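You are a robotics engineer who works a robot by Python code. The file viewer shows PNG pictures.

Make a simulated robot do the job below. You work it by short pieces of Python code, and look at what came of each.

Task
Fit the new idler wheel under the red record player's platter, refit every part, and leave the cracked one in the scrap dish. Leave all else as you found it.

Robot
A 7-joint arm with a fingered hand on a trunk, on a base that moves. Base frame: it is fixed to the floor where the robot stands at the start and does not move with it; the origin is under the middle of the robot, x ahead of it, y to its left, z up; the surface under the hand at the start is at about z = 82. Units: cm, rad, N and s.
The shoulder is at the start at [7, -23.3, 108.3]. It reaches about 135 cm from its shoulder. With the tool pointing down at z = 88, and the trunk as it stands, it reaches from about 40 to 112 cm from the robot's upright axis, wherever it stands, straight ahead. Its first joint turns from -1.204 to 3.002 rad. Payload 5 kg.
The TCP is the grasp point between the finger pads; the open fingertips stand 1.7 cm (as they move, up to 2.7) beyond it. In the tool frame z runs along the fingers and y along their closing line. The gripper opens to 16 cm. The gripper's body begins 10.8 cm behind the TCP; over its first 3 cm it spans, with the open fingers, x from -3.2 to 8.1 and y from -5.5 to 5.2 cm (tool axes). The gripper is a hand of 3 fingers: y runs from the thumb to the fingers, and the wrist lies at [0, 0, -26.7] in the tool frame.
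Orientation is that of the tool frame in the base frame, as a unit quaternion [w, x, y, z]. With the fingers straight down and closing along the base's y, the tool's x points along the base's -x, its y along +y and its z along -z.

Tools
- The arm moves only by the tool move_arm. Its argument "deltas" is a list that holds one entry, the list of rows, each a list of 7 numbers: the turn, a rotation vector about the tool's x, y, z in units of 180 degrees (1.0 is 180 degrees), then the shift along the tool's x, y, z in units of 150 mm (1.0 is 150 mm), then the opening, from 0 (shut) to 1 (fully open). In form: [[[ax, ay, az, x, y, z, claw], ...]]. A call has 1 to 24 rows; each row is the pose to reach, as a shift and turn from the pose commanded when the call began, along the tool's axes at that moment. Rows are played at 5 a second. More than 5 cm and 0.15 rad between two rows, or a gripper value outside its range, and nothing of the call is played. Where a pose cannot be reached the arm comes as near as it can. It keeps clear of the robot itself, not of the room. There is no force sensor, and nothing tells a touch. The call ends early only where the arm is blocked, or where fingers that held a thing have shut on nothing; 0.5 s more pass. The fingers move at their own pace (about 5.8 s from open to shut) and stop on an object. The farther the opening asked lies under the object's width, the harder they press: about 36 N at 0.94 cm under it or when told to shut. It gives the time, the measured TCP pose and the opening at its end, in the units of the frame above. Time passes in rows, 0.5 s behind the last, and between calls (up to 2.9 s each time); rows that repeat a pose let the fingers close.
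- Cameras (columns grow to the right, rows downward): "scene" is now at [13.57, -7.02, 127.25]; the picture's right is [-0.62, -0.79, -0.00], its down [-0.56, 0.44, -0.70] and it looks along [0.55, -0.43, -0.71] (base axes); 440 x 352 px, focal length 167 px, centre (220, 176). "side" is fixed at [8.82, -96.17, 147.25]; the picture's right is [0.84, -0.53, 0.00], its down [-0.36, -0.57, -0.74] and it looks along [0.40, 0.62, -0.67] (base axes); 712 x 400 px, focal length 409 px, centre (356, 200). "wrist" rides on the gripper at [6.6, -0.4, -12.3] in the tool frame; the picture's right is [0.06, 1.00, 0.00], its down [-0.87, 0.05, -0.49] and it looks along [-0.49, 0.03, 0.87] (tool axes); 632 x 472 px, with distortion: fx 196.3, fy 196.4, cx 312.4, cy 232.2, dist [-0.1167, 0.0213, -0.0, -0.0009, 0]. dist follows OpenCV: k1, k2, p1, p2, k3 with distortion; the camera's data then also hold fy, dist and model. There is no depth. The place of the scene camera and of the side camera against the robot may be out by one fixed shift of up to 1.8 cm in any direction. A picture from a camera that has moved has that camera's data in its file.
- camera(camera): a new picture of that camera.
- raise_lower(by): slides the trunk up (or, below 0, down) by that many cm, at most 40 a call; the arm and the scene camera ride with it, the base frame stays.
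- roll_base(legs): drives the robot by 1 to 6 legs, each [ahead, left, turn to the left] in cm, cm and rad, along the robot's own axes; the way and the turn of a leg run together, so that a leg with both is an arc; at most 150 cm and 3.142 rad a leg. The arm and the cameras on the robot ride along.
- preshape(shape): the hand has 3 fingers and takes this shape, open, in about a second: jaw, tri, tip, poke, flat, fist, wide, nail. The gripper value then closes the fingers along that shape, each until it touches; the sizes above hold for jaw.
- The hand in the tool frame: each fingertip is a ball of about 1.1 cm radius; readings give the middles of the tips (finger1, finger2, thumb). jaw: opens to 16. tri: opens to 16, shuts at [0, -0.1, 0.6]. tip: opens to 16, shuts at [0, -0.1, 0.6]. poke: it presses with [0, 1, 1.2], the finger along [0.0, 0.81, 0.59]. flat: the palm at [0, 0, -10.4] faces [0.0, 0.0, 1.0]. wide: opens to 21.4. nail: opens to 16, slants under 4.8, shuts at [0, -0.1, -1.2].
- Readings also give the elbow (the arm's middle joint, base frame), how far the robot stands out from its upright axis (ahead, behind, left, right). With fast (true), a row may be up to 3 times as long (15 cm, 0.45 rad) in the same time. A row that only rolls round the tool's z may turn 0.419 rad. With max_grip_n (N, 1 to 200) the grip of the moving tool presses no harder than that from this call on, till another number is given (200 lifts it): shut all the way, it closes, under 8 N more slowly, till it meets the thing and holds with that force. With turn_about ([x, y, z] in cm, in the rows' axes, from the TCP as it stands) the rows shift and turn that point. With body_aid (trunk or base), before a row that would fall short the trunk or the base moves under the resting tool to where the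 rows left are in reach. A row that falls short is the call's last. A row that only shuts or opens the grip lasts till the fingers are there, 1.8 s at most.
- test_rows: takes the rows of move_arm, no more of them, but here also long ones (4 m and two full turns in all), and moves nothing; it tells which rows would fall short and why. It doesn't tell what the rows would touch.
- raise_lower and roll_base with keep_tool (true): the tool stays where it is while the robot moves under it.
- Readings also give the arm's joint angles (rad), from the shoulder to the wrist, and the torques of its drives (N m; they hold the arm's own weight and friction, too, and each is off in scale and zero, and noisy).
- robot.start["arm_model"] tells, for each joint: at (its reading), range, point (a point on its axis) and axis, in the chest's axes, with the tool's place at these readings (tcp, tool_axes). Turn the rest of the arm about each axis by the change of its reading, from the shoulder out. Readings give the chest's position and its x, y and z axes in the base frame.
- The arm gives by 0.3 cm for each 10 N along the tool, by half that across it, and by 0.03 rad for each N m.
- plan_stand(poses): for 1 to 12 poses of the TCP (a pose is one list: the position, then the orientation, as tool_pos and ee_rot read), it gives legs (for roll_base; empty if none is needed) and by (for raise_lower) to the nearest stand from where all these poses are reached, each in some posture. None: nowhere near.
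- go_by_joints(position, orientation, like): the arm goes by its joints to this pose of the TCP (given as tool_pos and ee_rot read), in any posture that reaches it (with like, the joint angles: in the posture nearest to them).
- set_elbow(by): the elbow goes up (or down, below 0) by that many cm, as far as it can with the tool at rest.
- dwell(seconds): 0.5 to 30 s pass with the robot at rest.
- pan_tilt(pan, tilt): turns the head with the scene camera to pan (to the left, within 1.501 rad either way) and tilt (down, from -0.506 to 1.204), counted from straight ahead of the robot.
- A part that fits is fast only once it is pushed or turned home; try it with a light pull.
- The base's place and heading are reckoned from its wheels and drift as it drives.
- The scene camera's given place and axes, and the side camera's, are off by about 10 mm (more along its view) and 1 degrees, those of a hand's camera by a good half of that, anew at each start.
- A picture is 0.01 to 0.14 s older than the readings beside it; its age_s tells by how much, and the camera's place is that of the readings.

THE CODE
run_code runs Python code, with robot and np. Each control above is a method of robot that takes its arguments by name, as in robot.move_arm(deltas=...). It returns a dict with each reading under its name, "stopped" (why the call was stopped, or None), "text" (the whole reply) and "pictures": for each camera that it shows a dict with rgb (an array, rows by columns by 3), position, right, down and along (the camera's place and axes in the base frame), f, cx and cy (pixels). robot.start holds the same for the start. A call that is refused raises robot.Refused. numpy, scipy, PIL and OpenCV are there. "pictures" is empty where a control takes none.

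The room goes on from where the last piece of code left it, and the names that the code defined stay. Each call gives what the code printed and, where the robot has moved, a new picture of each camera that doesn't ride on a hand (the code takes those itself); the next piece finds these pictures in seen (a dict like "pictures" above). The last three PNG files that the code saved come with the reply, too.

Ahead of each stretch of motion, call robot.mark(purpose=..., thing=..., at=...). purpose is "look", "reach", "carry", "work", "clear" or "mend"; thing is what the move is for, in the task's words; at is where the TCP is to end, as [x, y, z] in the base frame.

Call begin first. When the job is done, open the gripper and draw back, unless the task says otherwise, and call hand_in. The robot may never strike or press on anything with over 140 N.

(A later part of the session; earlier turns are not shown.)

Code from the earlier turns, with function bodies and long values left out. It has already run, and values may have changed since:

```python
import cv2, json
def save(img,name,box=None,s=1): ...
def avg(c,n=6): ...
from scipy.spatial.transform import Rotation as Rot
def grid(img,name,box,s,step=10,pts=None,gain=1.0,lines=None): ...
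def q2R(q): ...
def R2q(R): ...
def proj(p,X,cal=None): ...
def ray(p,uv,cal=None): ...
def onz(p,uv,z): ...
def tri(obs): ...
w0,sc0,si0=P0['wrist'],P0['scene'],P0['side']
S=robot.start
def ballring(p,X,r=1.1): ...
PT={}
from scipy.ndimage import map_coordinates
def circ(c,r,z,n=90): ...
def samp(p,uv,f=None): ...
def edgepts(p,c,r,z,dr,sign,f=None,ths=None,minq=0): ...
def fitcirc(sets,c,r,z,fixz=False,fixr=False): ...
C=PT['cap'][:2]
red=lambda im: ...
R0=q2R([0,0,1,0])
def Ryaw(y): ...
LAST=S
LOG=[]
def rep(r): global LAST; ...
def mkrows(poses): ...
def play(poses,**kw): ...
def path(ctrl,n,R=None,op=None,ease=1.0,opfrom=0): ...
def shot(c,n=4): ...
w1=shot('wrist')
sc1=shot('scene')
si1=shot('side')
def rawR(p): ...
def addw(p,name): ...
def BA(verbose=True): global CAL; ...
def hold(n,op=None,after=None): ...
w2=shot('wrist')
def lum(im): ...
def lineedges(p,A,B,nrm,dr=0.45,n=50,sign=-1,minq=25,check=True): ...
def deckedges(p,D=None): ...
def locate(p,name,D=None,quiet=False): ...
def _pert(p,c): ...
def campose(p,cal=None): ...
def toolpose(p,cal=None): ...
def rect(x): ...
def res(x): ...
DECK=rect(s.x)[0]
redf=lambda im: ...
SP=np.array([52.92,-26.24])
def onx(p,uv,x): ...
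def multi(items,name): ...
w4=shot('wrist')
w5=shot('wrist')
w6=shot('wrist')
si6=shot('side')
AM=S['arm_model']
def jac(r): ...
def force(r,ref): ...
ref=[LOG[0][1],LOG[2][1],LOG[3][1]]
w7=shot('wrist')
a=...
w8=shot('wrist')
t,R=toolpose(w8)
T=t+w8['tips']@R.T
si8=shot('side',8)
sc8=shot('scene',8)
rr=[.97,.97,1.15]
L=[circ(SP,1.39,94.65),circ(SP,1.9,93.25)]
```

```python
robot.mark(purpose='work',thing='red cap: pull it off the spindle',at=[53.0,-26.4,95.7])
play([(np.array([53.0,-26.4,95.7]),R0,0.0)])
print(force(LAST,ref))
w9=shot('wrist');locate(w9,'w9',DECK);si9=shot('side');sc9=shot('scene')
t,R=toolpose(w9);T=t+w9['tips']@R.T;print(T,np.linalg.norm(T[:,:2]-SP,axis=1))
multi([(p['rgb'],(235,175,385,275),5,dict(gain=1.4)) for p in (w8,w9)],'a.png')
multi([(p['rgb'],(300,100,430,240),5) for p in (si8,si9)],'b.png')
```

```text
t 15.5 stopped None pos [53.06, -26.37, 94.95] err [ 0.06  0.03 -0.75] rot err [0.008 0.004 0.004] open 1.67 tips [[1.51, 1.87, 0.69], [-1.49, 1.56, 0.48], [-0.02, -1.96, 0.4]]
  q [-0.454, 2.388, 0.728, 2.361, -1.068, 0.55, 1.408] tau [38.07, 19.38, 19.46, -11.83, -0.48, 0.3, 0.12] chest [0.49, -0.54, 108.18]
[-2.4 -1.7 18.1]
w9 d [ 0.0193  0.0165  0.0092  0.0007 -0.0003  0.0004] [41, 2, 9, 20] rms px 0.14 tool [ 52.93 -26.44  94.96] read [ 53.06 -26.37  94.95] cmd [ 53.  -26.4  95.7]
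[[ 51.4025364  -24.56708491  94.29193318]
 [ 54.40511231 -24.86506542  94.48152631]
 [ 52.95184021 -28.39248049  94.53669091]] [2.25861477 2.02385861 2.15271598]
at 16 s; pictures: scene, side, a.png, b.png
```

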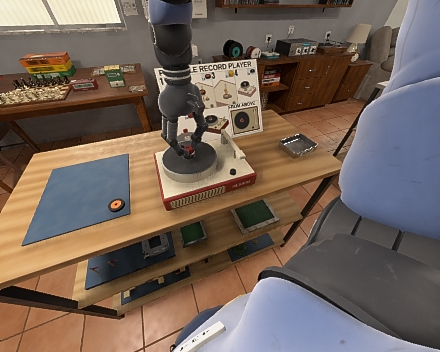

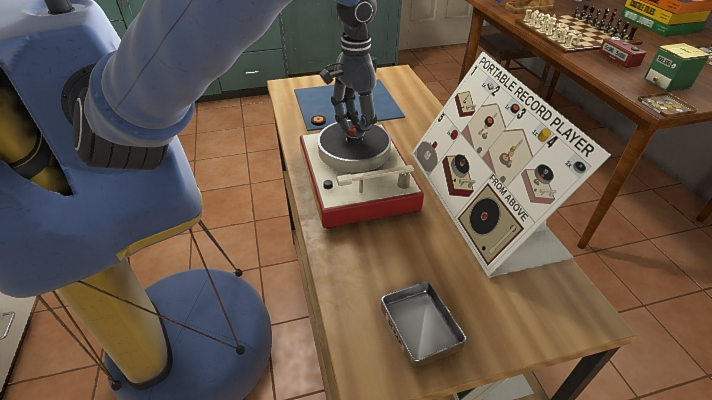

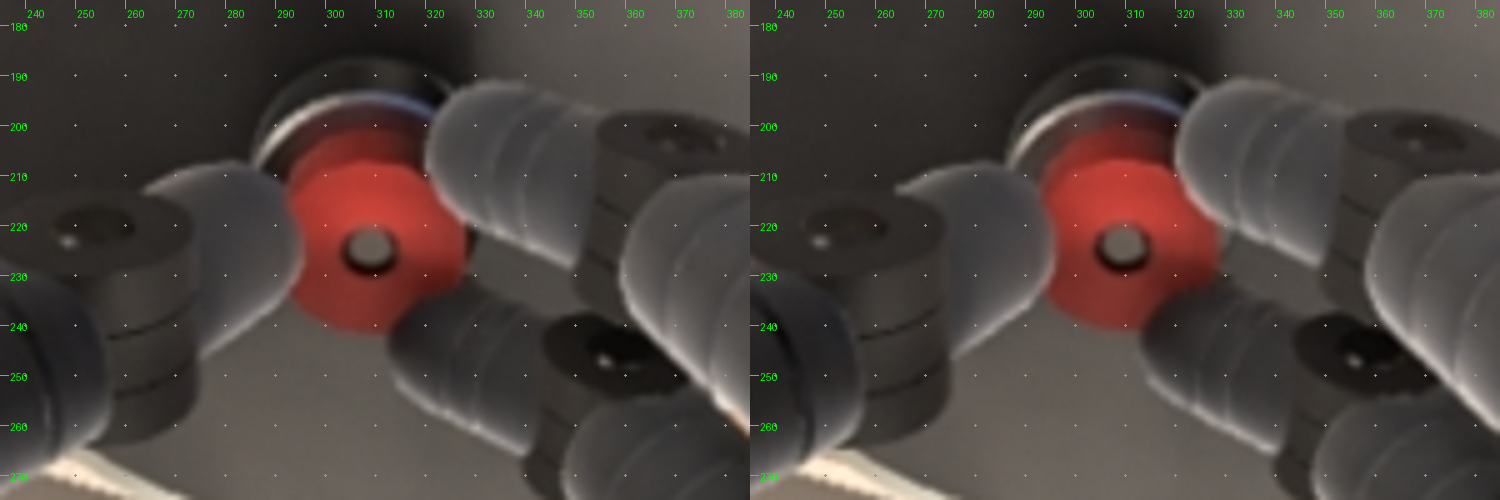

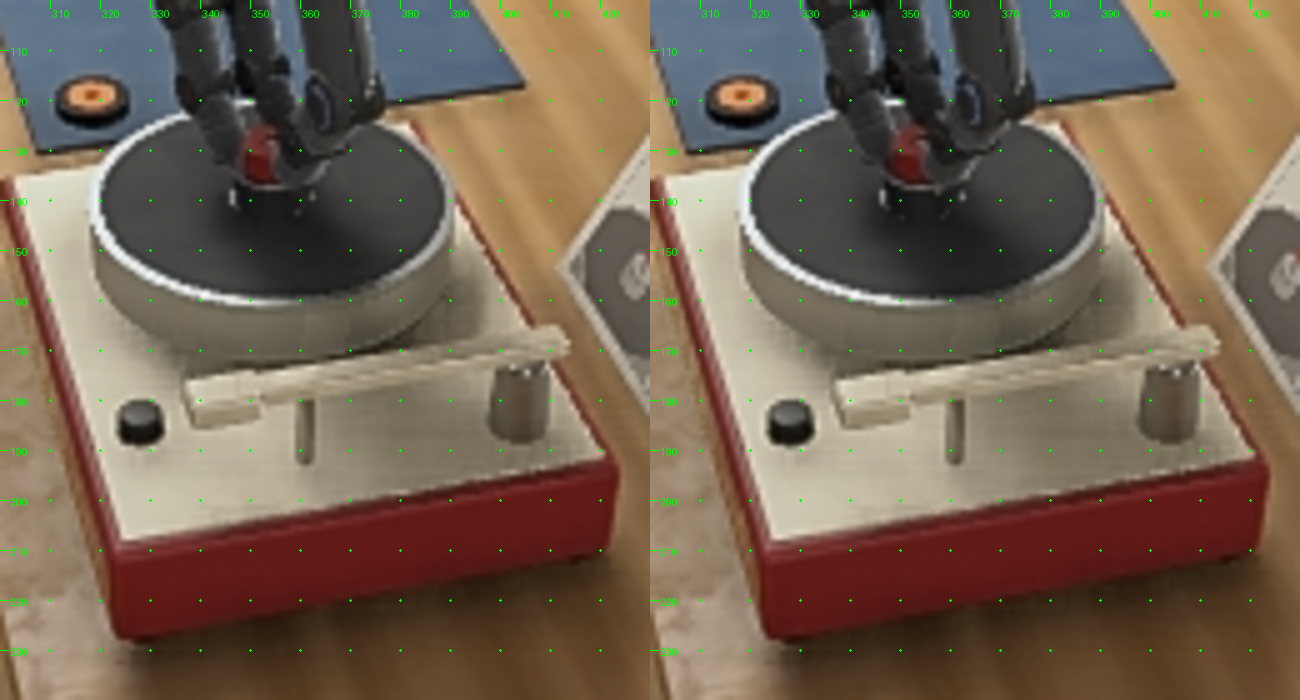

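```python
def look(name,refp=None):
    w=shot('wrist');locate(w,name,DECK);si=shot('side');sc=shot('scene')
    t,R=toolpose(w);T=t+w['tips']@R.T;print('tips',T.round(2).tolist(),'force',force(LAST,ref))
    V[name]=(w,sc,si); return w,sc,si
V={}
play([(np.array([53.0,-26.4,96.2]),R0,0.0)])
w10,sc10,si10=look('w10')
multi([(p['rgb'],(235,175,385,275),5,dict(gain=1.4)) for p in (w9,w10)],'a.png')
multi([(p['rgb'],(300,100,430,240),5) for p in (si9,si10)],'b.png')
```

```text
t 16.1 stopped None pos [52.93, -26.27, 95.76] err [-0.07  0.13 -0.44] rot err [0.004 0.    0.   ] open 1.33 tips [[1.5, 1.25, 0.45], [-1.51, 1.41, 0.49], [-0.05, -1.05, -0.03]]
  q [-0.44, 2.393, 0.733, 2.356, -1.075, 0.562, 1.41] tau [33.09, 19.01, 15.56, -10.81, -0.78, -0.24, 0.15] chest [0.4, -0.47, 108.27]
w10 d [ 0.0547  0.0566  0.0192  0.0013 -0.0005  0.0003] [43, 4, 12, 20] rms px 0.14 tool [ 52.87 -26.37  95.88] read [ 52.93 -26.27  95.76] cmd [ 53.  -26.4  96.2]
tips [[51.37, -25.12, 95.44], [54.38, -24.96, 95.39], [52.92, -27.42, 95.91]] force [-0.4 -3.1  8. ]
at 16 s; pictures: scene, side, a.png, b.png
```

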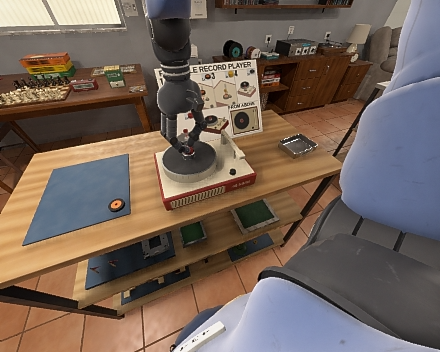

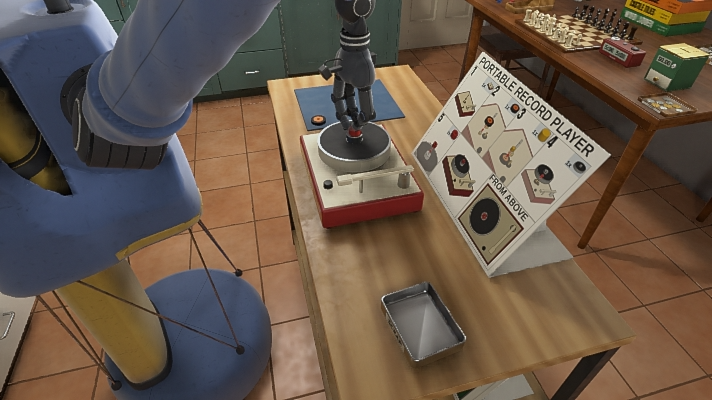

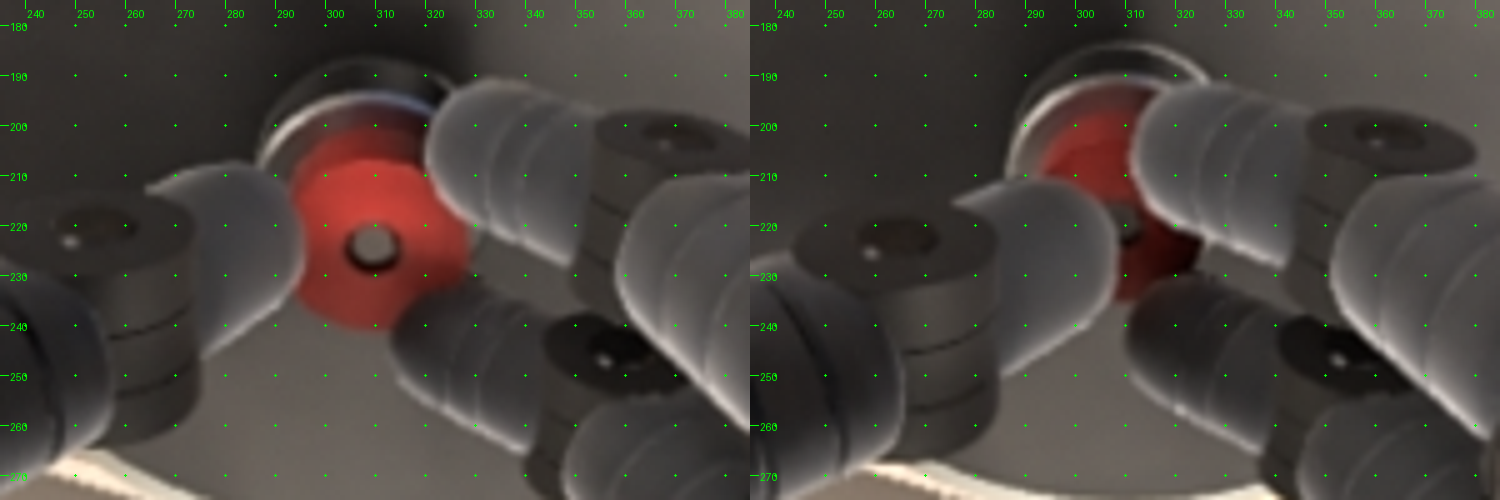

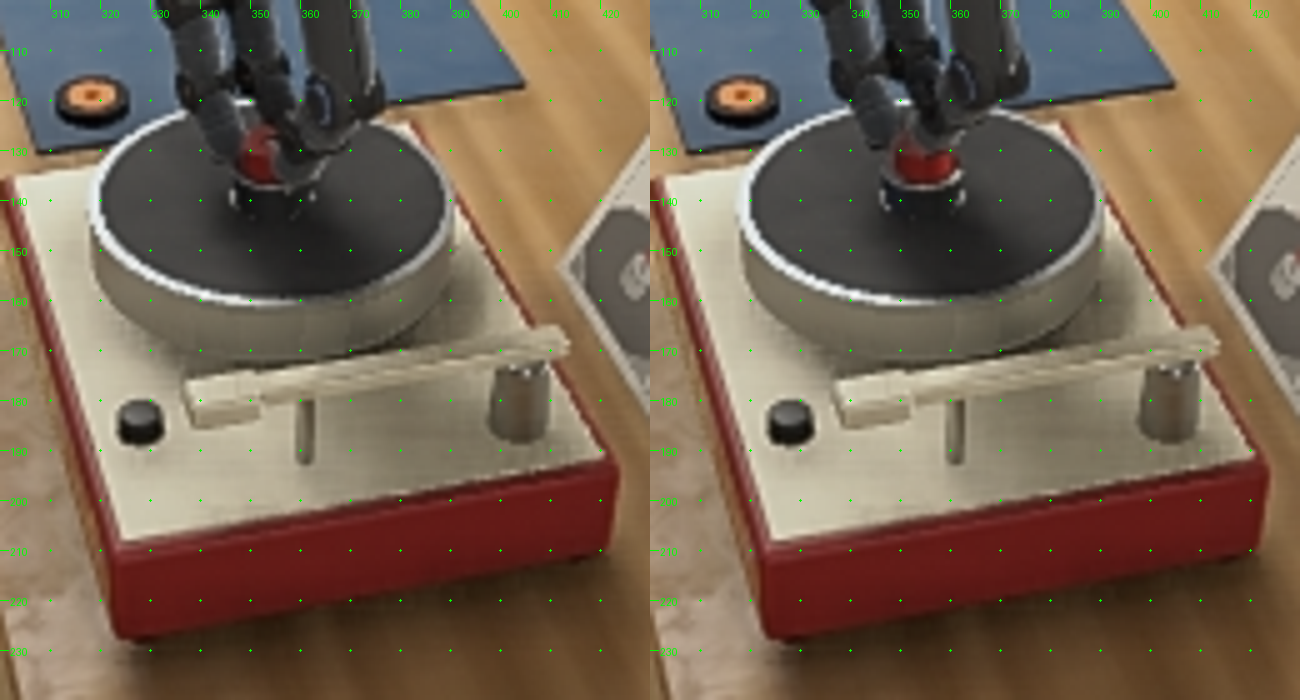

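```python
robot.mark(purpose='mend',thing='red cap: grip it anew',at=[53.02,-26.4,94.7])
a=hold(1,3.0)+path([[53.02,-26.4,94.7]],3,op=3.0)
play(a+hold(1,3.0,a)+hold(1,0,a))
w11,sc11,si11=look('w11')
robot.mark(purpose='work',thing='red cap: turn it to free it',at=[53.02,-26.4,94.9])
play(path([[53.09,-26.38,94.9]],4,R=Ryaw(0.5),ease=0))
w12,sc12,si12=look('w12')
multi([(p['rgb'],(265,175,355,265),8,dict(gain=1.4)) for p in (w11,w12)],'a.png')
multi([(p['rgb'],(300,100,430,240),5) for p in (si11,si12)],'b.png')
```

```text
t 19.5 stopped None pos [53.0, -26.34, 94.71] err [-0.02  0.06  0.01] rot err [0.014 0.    0.004] open 1.62 tips [[1.46, 1.96, 0.65], [-1.58, 1.87, 0.72], [0.02, -1.9, 0.39]]
  q [-0.464, 2.382, 0.733, 2.361, -1.068, 0.538, 1.41] tau [28.38, 19.23, 12.92, -8.64, -0.61, -0.58, 0.03] chest [0.35, -0.51, 108.3]
w11 d [ 0.0185 -0.0628 -0.097   0.0008 -0.0003  0.0013] [40, 2, 9, 21] rms px 0.14 tool [ 52.91 -26.39  94.67] read [ 53.   -26.34  94.71] cmd [ 53.02 -26.4   94.7 ]
tips [[51.44, -24.42, 94.05], [54.48, -24.5, 93.97], [52.89, -28.28, 94.26]] force [ 1.  -2.7 -2.5]
t 20.8 stopped None pos [52.49, -26.61, 94.78] err [-0.6  -0.23 -0.12] rot err [ 0.015   0.0141 -0.011 ] open 1.54 tips [[1.51, 1.43, 0.62], [-1.53, 2.03, 0.7], [0.02, -1.9, 0.39]]
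  q [-0.456, 2.388, 0.716, 2.36, -1.059, 0.552, 0.918] tau [31.36, 21.21, 18.3, -16.29, 2.74, -4.21, -0.24] chest [0.13, -0.5, 108.33]
w12 d [-0.0144 -0.0588 -0.0292  0.0002  0.001  -0.0001] [37, 0, 26, 14] rms px 0.08 tool [ 52.5  -26.64  94.72] read [ 52.49 -26.61  94.78] cmd [ 53.09 -26.38  94.9 ]
tips [[50.49, -26.08, 94.14], [52.89, -24.12, 94.05], [53.37, -28.32, 94.3]] force [15.9  5.6 -1.5]
at 21 s; pictures: scene, side, a.png, b.png
```

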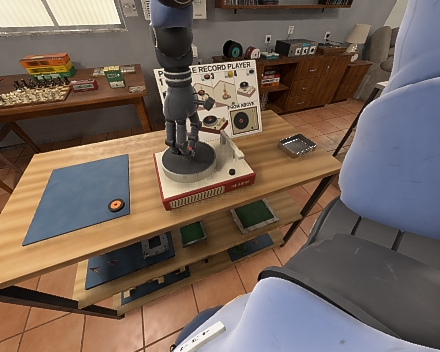

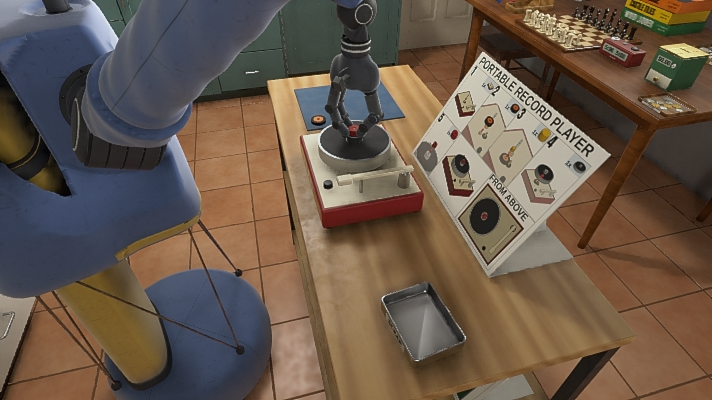

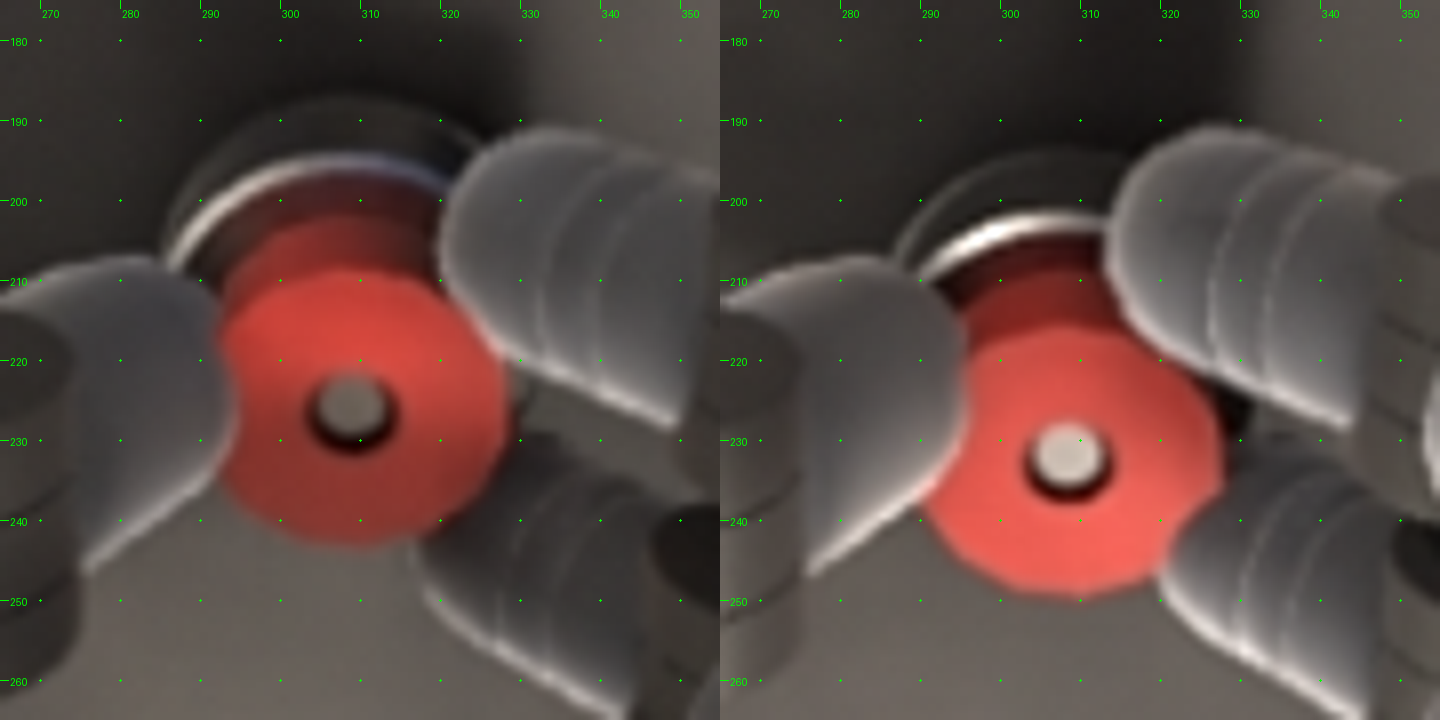

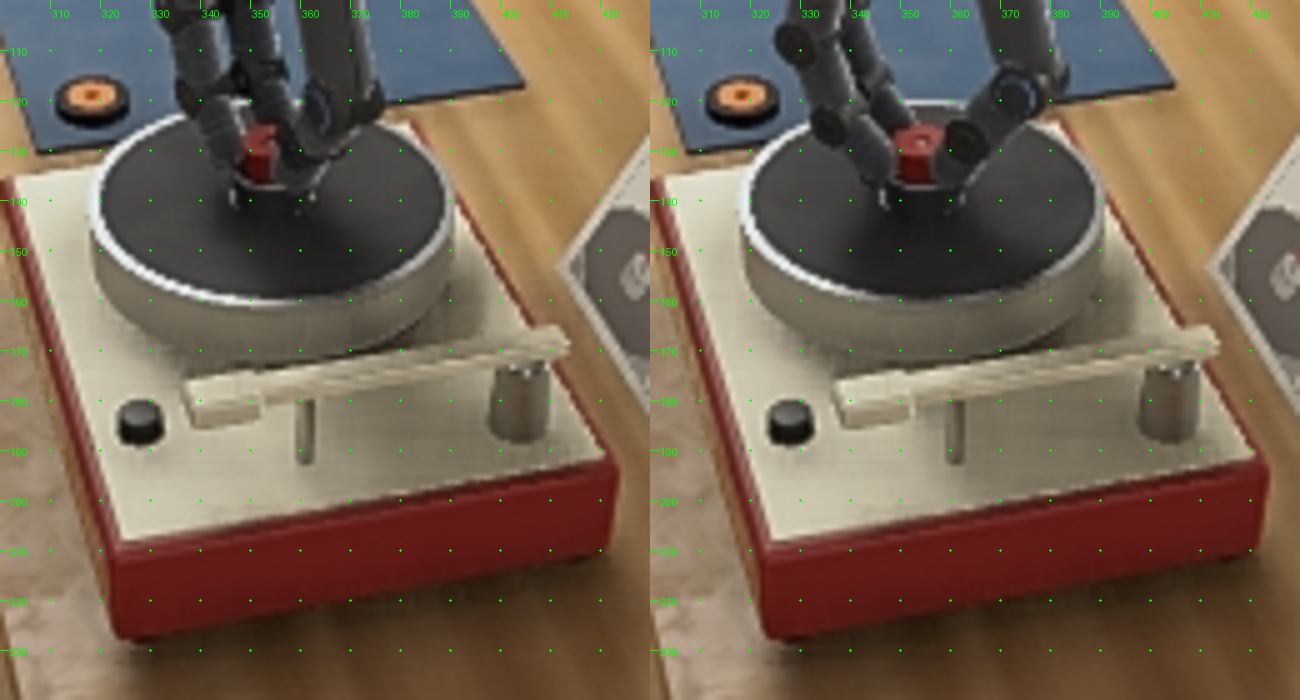

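```python
robot.mark(purpose='mend',thing='red cap: centre the grip again',at=[53.0,-26.4,94.6])
play(path([[53.0,-26.4,94.6]],4,R=R0,ease=0))
w13,sc13,si13=look('w13')
def shift(a,b,box):
    A=lum(a['rgb'])[box[1]:box[3],box[0]:box[2]].astype(np.float32);B=lum(b['rgb'])[box[1]:box[3],box[0]:box[2]].astype(np.float32)
    cc,W=cv2.findTransformECC(A,B,np.eye(2,3,dtype=np.float32),cv2.MOTION_TRANSLATION,(3,100,1e-6),None,1); return W[:,2].round(3),round(cc,3)
for p in (si1,si6,si8,si9,si10,si11,si12,si13): print(shift(si0,p,(315,175,365,232)),shift(si0,p,(385,162,428,215)),shift(si0,p,(295,128,318,160)),shift(si0,p,(470,200,520,260)))
multi([(p['rgb'],(265,175,355,265),8,dict(gain=1.4)) for p in (w11,w13)],'a.png')
multi([(p['rgb'],(160,155,220,190),8) for p in (sc1,sc11,sc13)],'b.png')
```

```text
t 22.1 stopped None pos [52.58, -26.49, 94.75] err [-0.42 -0.09  0.15] rot err [0.018 0.01  0.016] open 1.6 tips [[1.53, 1.74, 0.6], [-1.53, 2.03, 0.7], [0.02, -1.9, 0.39]]
  q [-0.463, 2.377, 0.728, 2.361, -1.066, 0.548, 1.395] tau [26.8, 19.91, 13.08, -11.82, 0.78, -3.34, 0.34] chest [0.12, -0.51, 108.28]
w13 d [-0.0391  0.0242 -0.0067  0.0004  0.0005  0.0003] [42, 3, 9, 23] rms px 0.13 tool [ 52.54 -26.49  94.74] read [ 52.58 -26.49  94.75] cmd [ 53.  -26.4  94.6]
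tips [[50.98, -24.76, 94.19], [54.04, -24.42, 94.06], [52.55, -28.38, 94.32]] force [ 11.7   0.2 -10.4]
(array([0.039, 0.009], dtype=float32), 0.997) (array([-0.008,  0.033], dtype=float32), 0.945) (array([-0.014, -0.007], dtype=float32), 1.0) (array([-0.022, -0.043], dtype=float32), 0.985)
(array([0.048, 0.015], dtype=float32), 0.997) (array([-0.041,  0.055], dtype=float32), 0.926) (array([-0.017, -0.011], dtype=float32), 1.0) (array([-0.017, -0.04 ], dtype=float32), 0.985)
(array([0.056, 0.024], dtype=float32), 0.997) (array([-0.035,  0.047], dtype=float32), 0.923) (array([ 0.011, -0.029], dtype=float32), 0.999) (array([-0.023, -0.043], dtype=float32), 0.985)
(array([0.062, 0.021], dtype=float32), 0.997) (array([-0.065,  0.054], dtype=float32), 0.921) (array([-0.004, -0.005], dtype=float32), 0.999) (array([-0.019, -0.044], dtype=float32), 0.985)
(array([0.086, 0.012], dtype=float32), 0.996) (array([-0.016,  0.039], dtype=float32), 0.928) (array([ 0.002, -0.031], dtype=float32), 1.0) (array([-0.011, -0.039], dtype=float32), 0.985)
(array([0.083, 0.003], dtype=float32), 0.996) (array([-0.031,  0.046], dtype=float32), 0.922) (array([ 0.011, -0.029], dtype=float32), 0.999) (array([-0.02 , -0.043], dtype=float32), 0.985)
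(array([0.008, 0.053], dtype=float32), 0.988) (array([-0.057,  0.091], dtype=float32), 0.887) (array([ 0.018, -0.027], dtype=float32), 0.999) (array([-0.022, -0.044], dtype=float32), 0.985)
(array([0.065, 0.014], dtype=float32), 0.996) (array([-0.013,  0.052], dtype=float32), 0.93) (array([ 0.006, -0.001], dtype=float32), 0.999) (array([-0.019, -0.046], dtype=float32), 0.985)
at 22 s; pictures: scene, side, a.png, b.png
```

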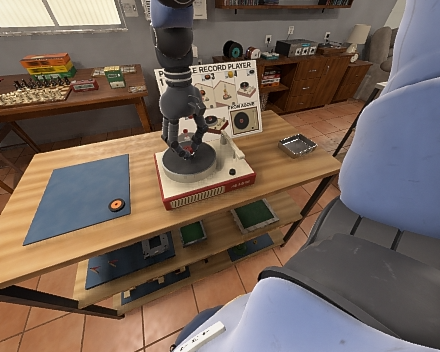

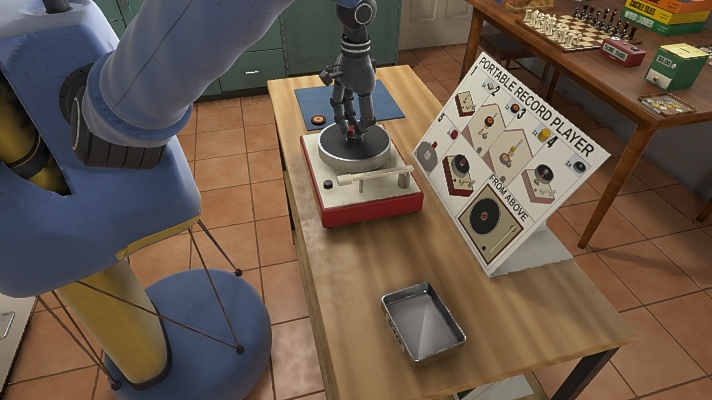

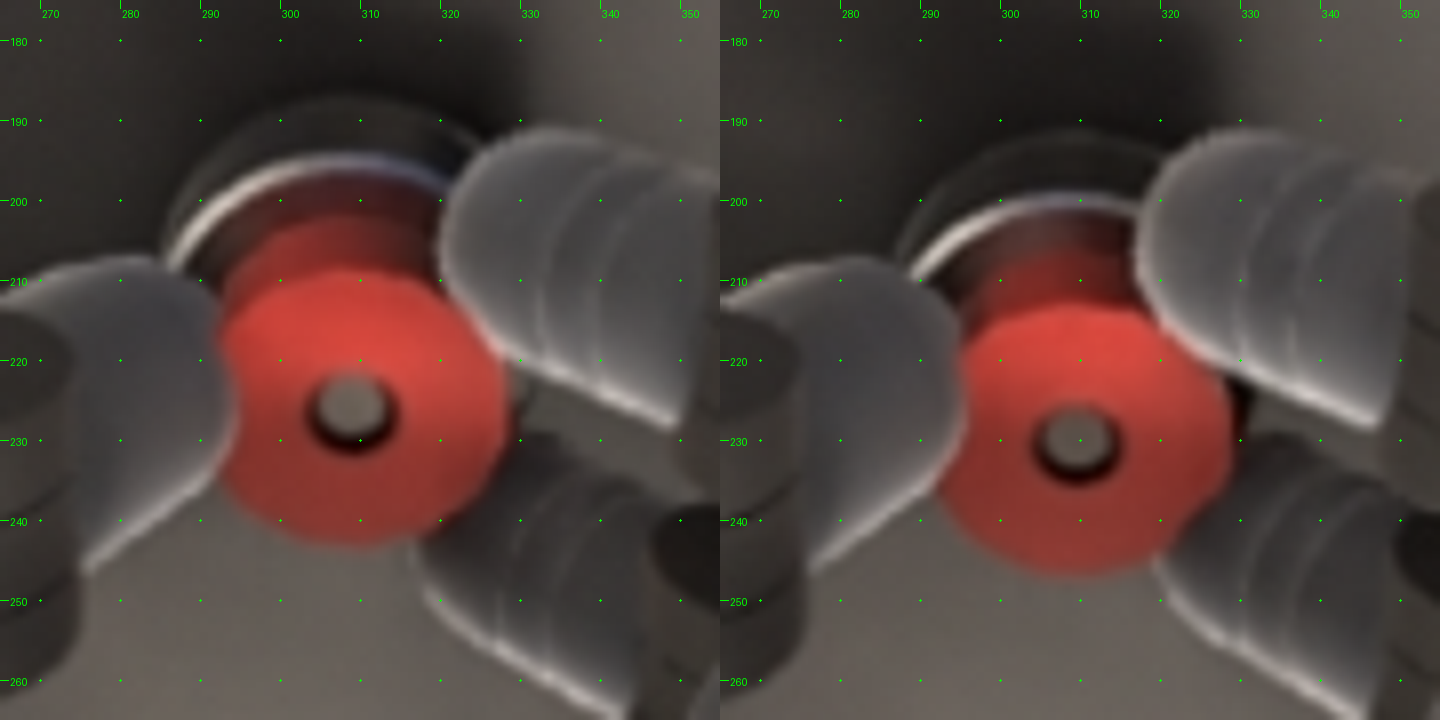

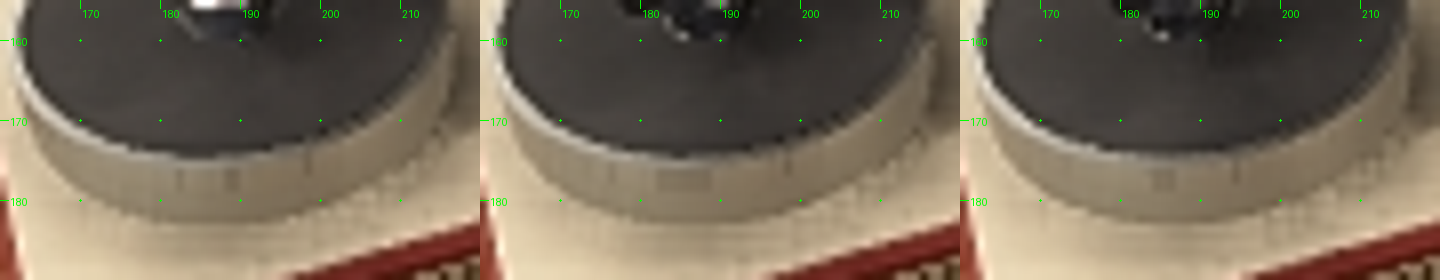

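```python
robot.mark(purpose='work',thing='red cap: pull it off the spindle',at=[52.68,-26.45,96.4])
play([(np.array([52.68,-26.45,96.4]),R0,0.0)])
w14,sc14,si14=look('w14')
multi([(p['rgb'],(265,175,355,265),8,dict(gain=1.4)) for p in (w13,w14)],'a.png')
multi([(si14['rgb'],(320,100,390,170),10),(sc14['rgb'],(155,115,225,185),10)],'b.png')
```

```text
t 22.8 stopped None pos [52.66, -26.62, 96.39] err [-0.02 -0.17 -0.01] rot err [ 0.006  0.    -0.002] open 0.75 tips [[1.39, 0.67, 0.19], [-1.45, 0.62, 0.3], [-0.01, 0.39, -0.59]]
  q [-0.431, 2.386, 0.735, 2.361, -1.08, 0.569, 1.408] tau [28.43, 20.54, 13.66, -9.4, 0.18, -0.25, 0.01] chest [0.26, -0.34, 108.26]
w14 d [-0.0126  0.1678 -0.1193  0.0013  0.0001  0.0035] [46, 6, 11, 20] rms px 0.13 tool [ 52.51 -26.54  96.32] read [ 52.66 -26.62  96.39] cmd [ 52.68 -26.45  96.4 ]
tips [[51.12, -25.87, 96.13], [53.96, -25.92, 96.02], [52.52, -26.15, 96.91]] force [ 0.3 -0.2 -0.5]
at 23 s; pictures: scene, side, a.png, b.png
```

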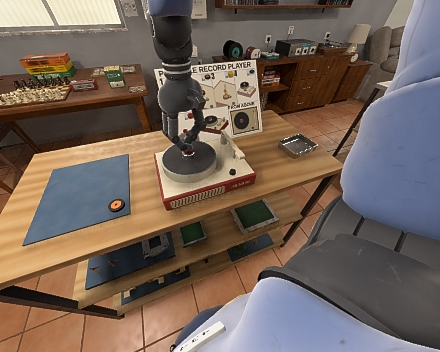

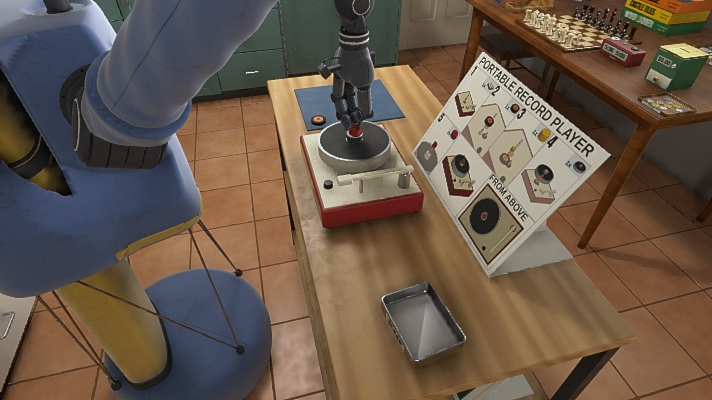

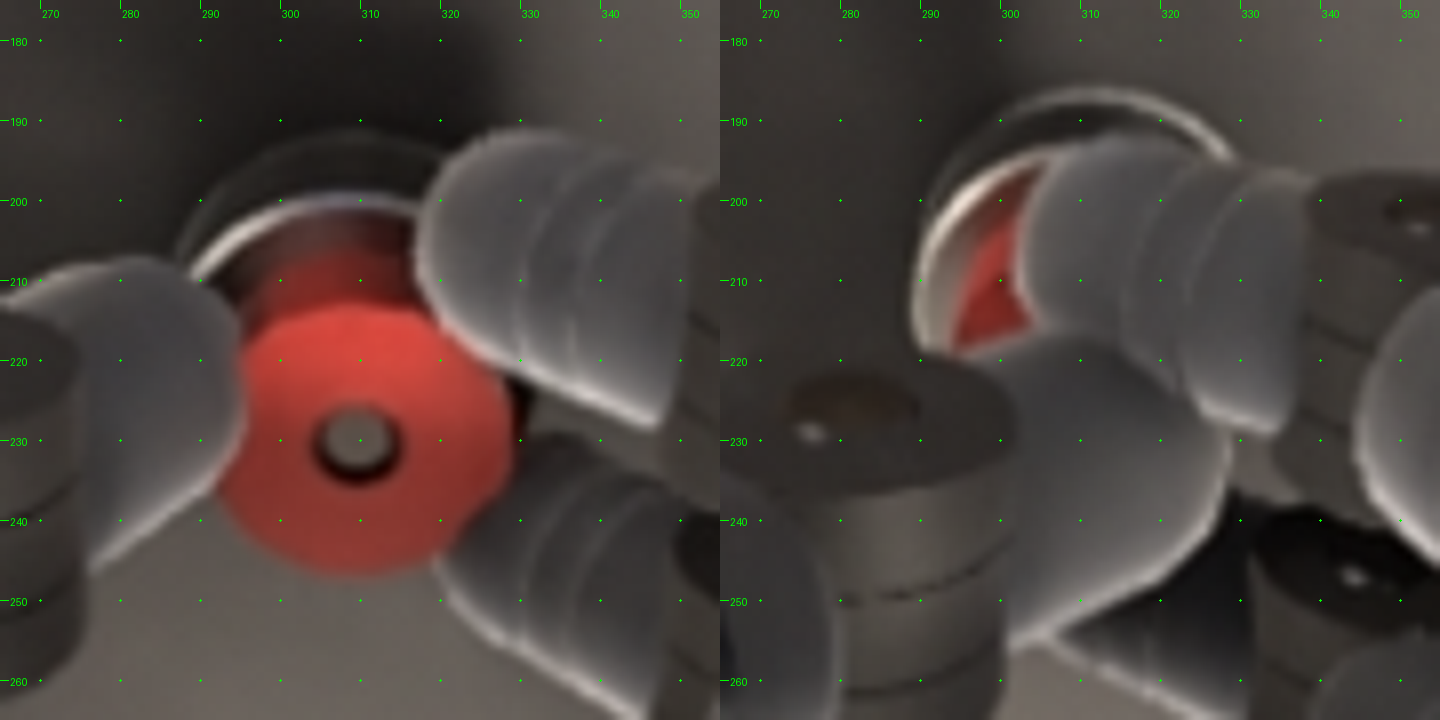

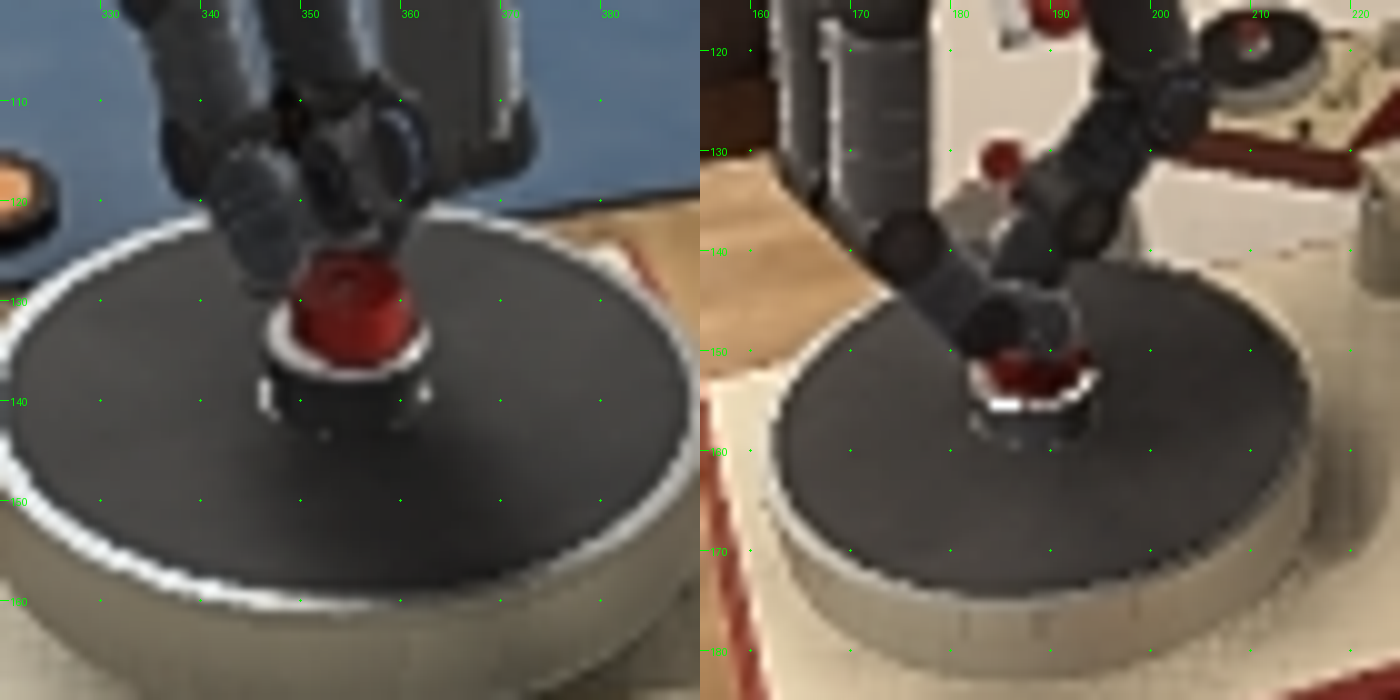

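```python
def rectify(p,c,z,half,n=400,gain=1):
    xs=np.linspace(-half,half,n); X,Y=np.meshgrid(xs,xs,indexing='ij')
    uv=proj(p,np.c_[c[0]+X.ravel(),c[1]+Y.ravel(),np.full(n*n,z)])
    im=np.asarray(p['rgb'],float)
    return np.clip(gain*np.stack([map_coordinates(im[...,k],[uv[:,1]-.5,uv[:,0]-.5],order=3,mode='nearest').reshape(n,n) for k in range(3)],-1),0,255)
ims=[]
for p in (w2,w4,w5,w6,w8,w9,w11,w12,w13):
    h=fitcirc([(p,edgepts(p,SP,0.42,94.65,0.2,1,redf,minq=20))],C,.42,94.65,fixz=True)[0]
    s_=fitcirc([(p,edgepts(p,SP,0.33,94.45,0.15,-1,lambda im:im[...,1],minq=10))],C,.33,94.45,fixz=True)[0]
    pl=fitcirc([(p,edgepts(p,SP,8.27,91.7,0.3,1,minq=20))],C,8.27,91.7,fixr=True)[0]
    print(p['id'],h,s_,(h-s_)[:2].round(3),pl)
    ims.append(rectify(p,SP,94.65,1.8,420,1.4))
save(np.vstack([np.hstack(ims[i:i+3]) for i in (0,3,6)]),'a.png')
# card, rectified
def cardrect(p,u0,u1,v0,v1,s=40):
    A=PT['cTL'];eu=PT['cTR']-A;ev=PT['cBL']-A
    nu=int((u1-u0)*np.linalg.norm(eu)*s);nv=int((v1-v0)*np.linalg.norm(ev)*s)
    U,W=np.meshgrid(np.linspace(u0,u1,nu),np.linspace(v0,v1,nv))
    uv=proj(p,A+np.outer(U.ravel(),eu)+np.outer(W.ravel(),ev)); im=np.asarray(p['rgb'],float)
    return np.clip(np.stack([map_coordinates(im[...,k],[uv[:,1]-.5,uv[:,0]-.5],order=3,mode='nearest').reshape(nv,nu) for k in range(3)],-1),0,255)
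save(np.hstack([cardrect(p,0,0.3,0.5,1,45) for p in (w0,w4,w12)]),'b.png')
save(cardrect(w12,0,1,0,1,32),'c.png')
```

```text
w2 [ 52.905 -26.199   0.424  94.65 ] [ 52.943 -26.2     0.28   94.45 ] [-0.038  0.001] [ 52.912 -26.238   8.27   91.701]
w4 [ 52.918 -26.203   0.42   94.65 ] [ 52.954 -26.203   0.279  94.45 ] [-0.036  0.   ] [ 52.915 -26.202   8.27   91.698]
w5 [ 52.913 -26.218   0.422  94.65 ] [ 52.946 -26.22    0.285  94.45 ] [-0.033  0.002] [ 52.912 -26.21    8.27   91.708]
w6 [ 52.92  -26.219   0.424  94.65 ] [ 52.962 -26.212   0.281  94.45 ] [-0.042 -0.007] [ 52.909 -26.223   8.27   91.71 ]
w8 [ 52.919 -26.206   0.421  94.65 ] [ 52.948 -26.208   0.285  94.45 ] [-0.029  0.002] [ 52.919 -26.25    8.27   91.685]
w9 [ 52.906 -26.196   0.426  94.65 ] [ 52.955 -26.196   0.285  94.45 ] [-0.049  0.   ] [ 52.9   -26.209   8.27   91.673]
w11 [ 52.909 -26.19    0.419  94.65 ] [ 52.939 -26.195   0.288  94.45 ] [-0.03   0.005] [ 52.904 -26.24    8.27   91.684]
w12 [ 52.871 -26.225   0.441  94.65 ] [ 52.911 -26.206   0.303  94.45 ] [-0.04  -0.019] [ 52.919 -26.256   8.27   91.674]
w13 [ 52.895 -26.218   0.422  94.65 ] [ 52.954 -26.215   0.28   94.45 ] [-0.059 -0.003] [ 52.904 -26.256   8.27   91.693]
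at 23 s; pictures: a.png, b.png, c.png
```

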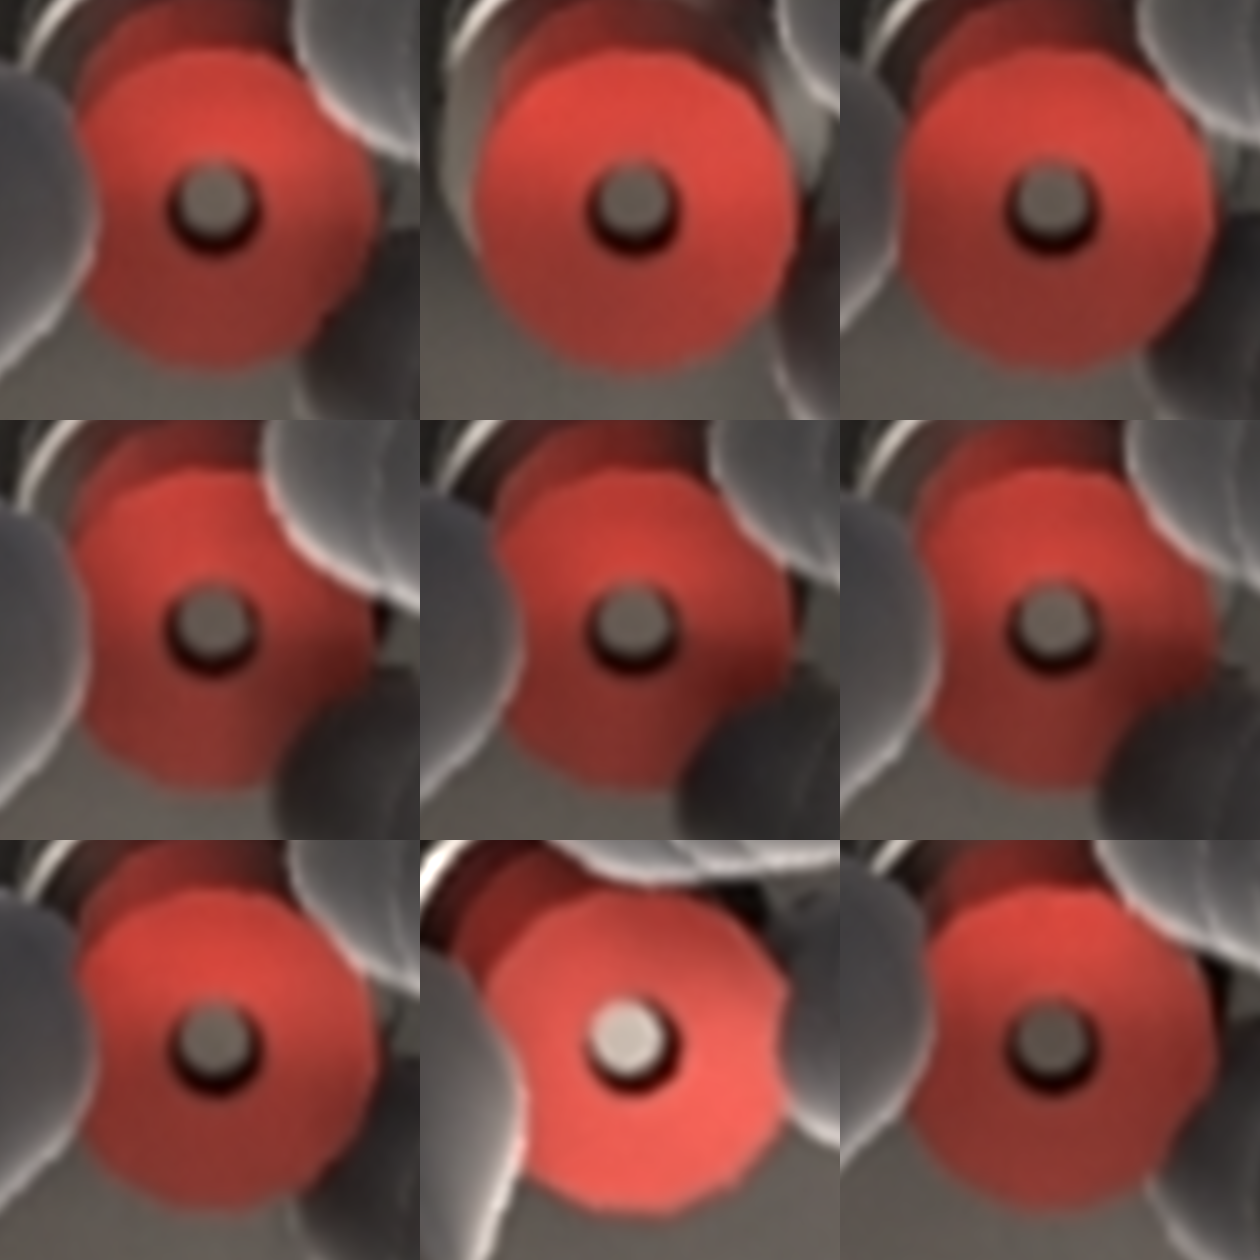

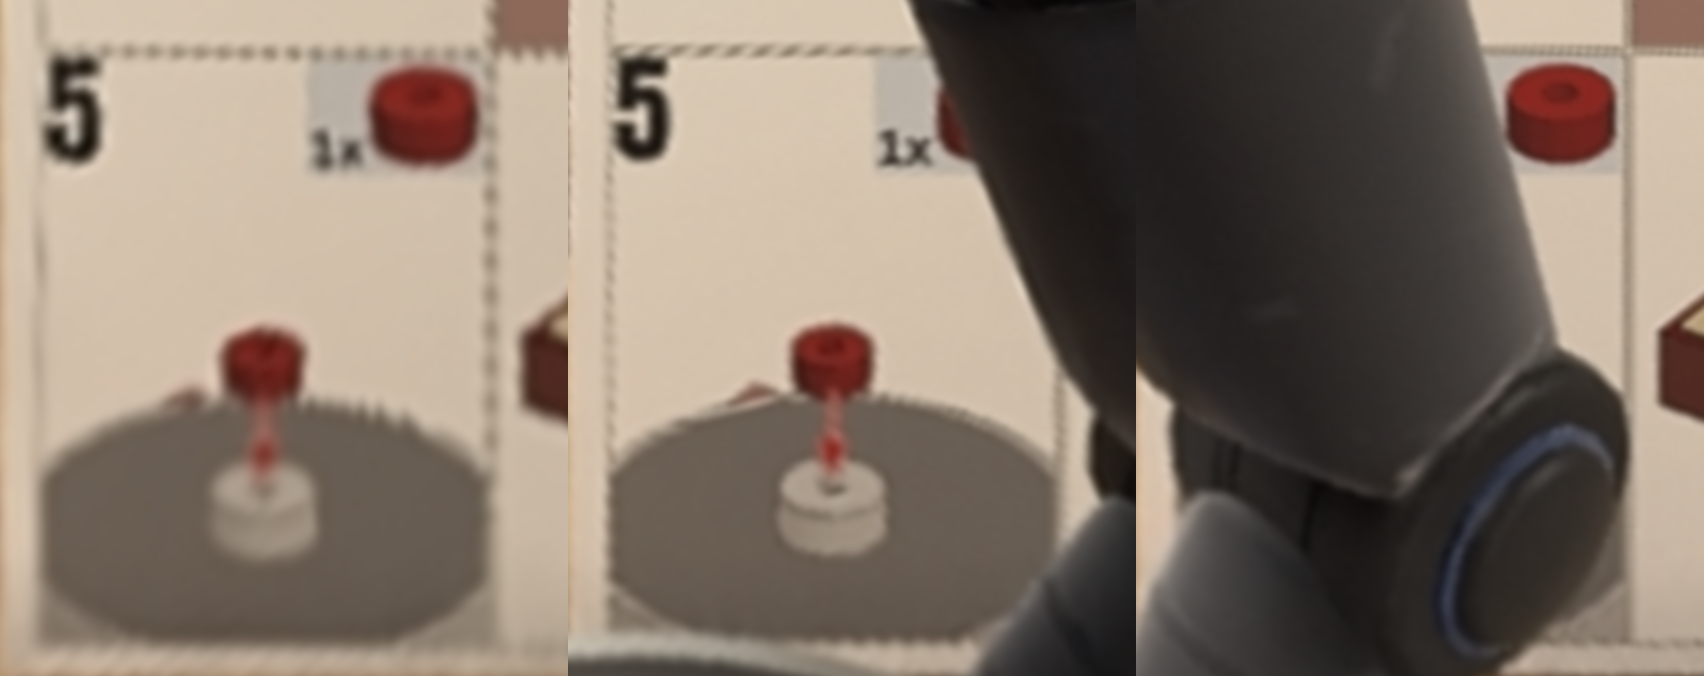

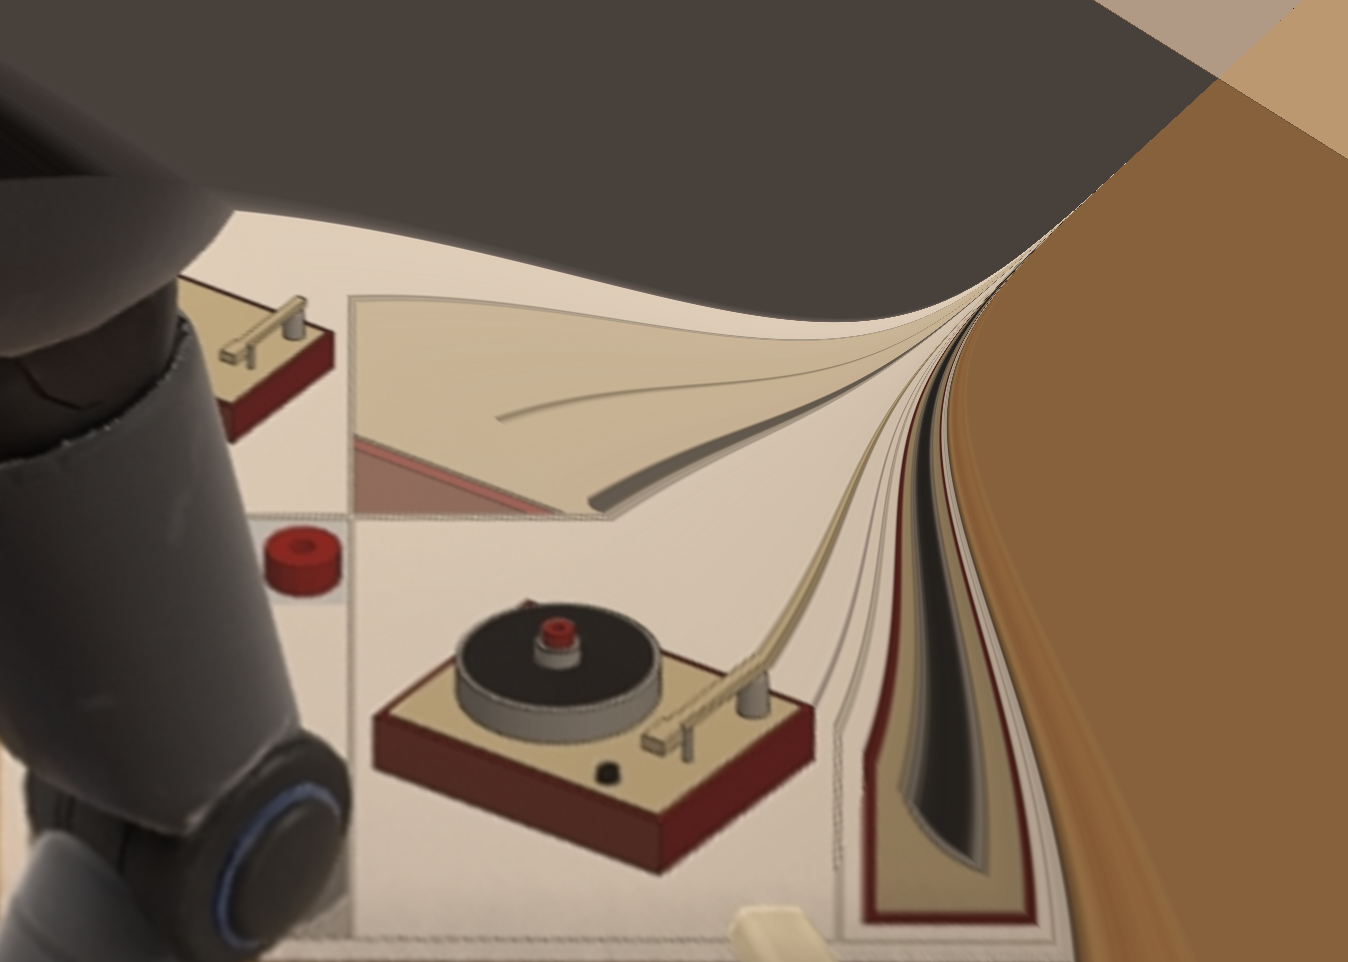

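```python
robot.mark(purpose='mend',thing='red cap: open the fingers over it',at=[53.0,-26.4,96.8])
play([(np.array([53.0,-26.4,96.8]),R0,3.4/16)]*2)
w15,sc15,si15=look('w15')
def capstate(p):
    h=fitcirc([(p,edgepts(p,SP,0.42,94.65,0.2,1,redf,minq=20))],C,.42,94.65,fixz=True)[0]
    s_=fitcirc([(p,edgepts(p,SP,0.33,94.45,0.15,-1,lambda im:im[...,1],minq=10))],C,.33,94.45,fixz=True)[0]
    pl=fitcirc([(p,edgepts(p,SP,8.27,91.7,0.3,1,minq=20))],C,8.27,91.7,fixr=True)[0]
    print(p['id'],h,s_,(h-s_)[:2].round(3),pl)
capstate(w15)
save(np.hstack([rectify(p,SP,94.65,2.1,600,1.4) for p in (w4,w15)]),'a.png')
from scipy.ndimage import gaussian_filter
def hp(a):
    g=lum(a); return np.repeat(np.clip(128+(gaussian_filter(g,2)-gaussian_filter(g,14))*60,0,255)[...,None],3,2)
save(np.hstack([hp(rectify(p,SP,91.7,9,450)) for p in (w1,w4,w15)]),'b.png')
multi([(si12['rgb'],(325,105,385,150),13,dict(gain=2)),(si15['rgb'],(325,100,385,145),13,dict(gain=2))],'c.png')
```

```text
t 23.7 stopped None pos [52.89, -26.43, 96.73] err [-0.11 -0.03 -0.07] rot err [ 0.002  0.002 -0.002] open 3.24 tips [[1.52, 2.69, 0.67], [-1.53, 2.78, 0.75], [0.05, -2.88, 0.47]]
  q [-0.431, 2.393, 0.735, 2.351, -1.084, 0.576, 1.405] tau [28.81, 19.4, 14.11, -7.83, 0.16, -0.29, 0.02] chest [0.28, -0.38, 108.24]
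w15 d [-0.0328  0.0661 -0.0653  0.0013 -0.0001  0.0015] [45, 5, 15, 22] rms px 0.12 tool [ 52.89 -26.45  96.68] read [ 52.89 -26.43  96.73] cmd [ 53.  -26.4  96.8]
tips [[51.37, -23.76, 96.01], [54.42, -23.67, 95.93], [52.84, -29.33, 96.21]] force [ 0.2 -0.1 -2.5]
w15 [ 52.928 -26.209   0.424  94.65 ] [ 52.966 -26.211   0.268  94.45 ] [-0.038  0.002] [ 52.909 -26.195   8.27   91.69 ]
at 24 s; pictures: scene, side, a.png, b.png, c.png
```

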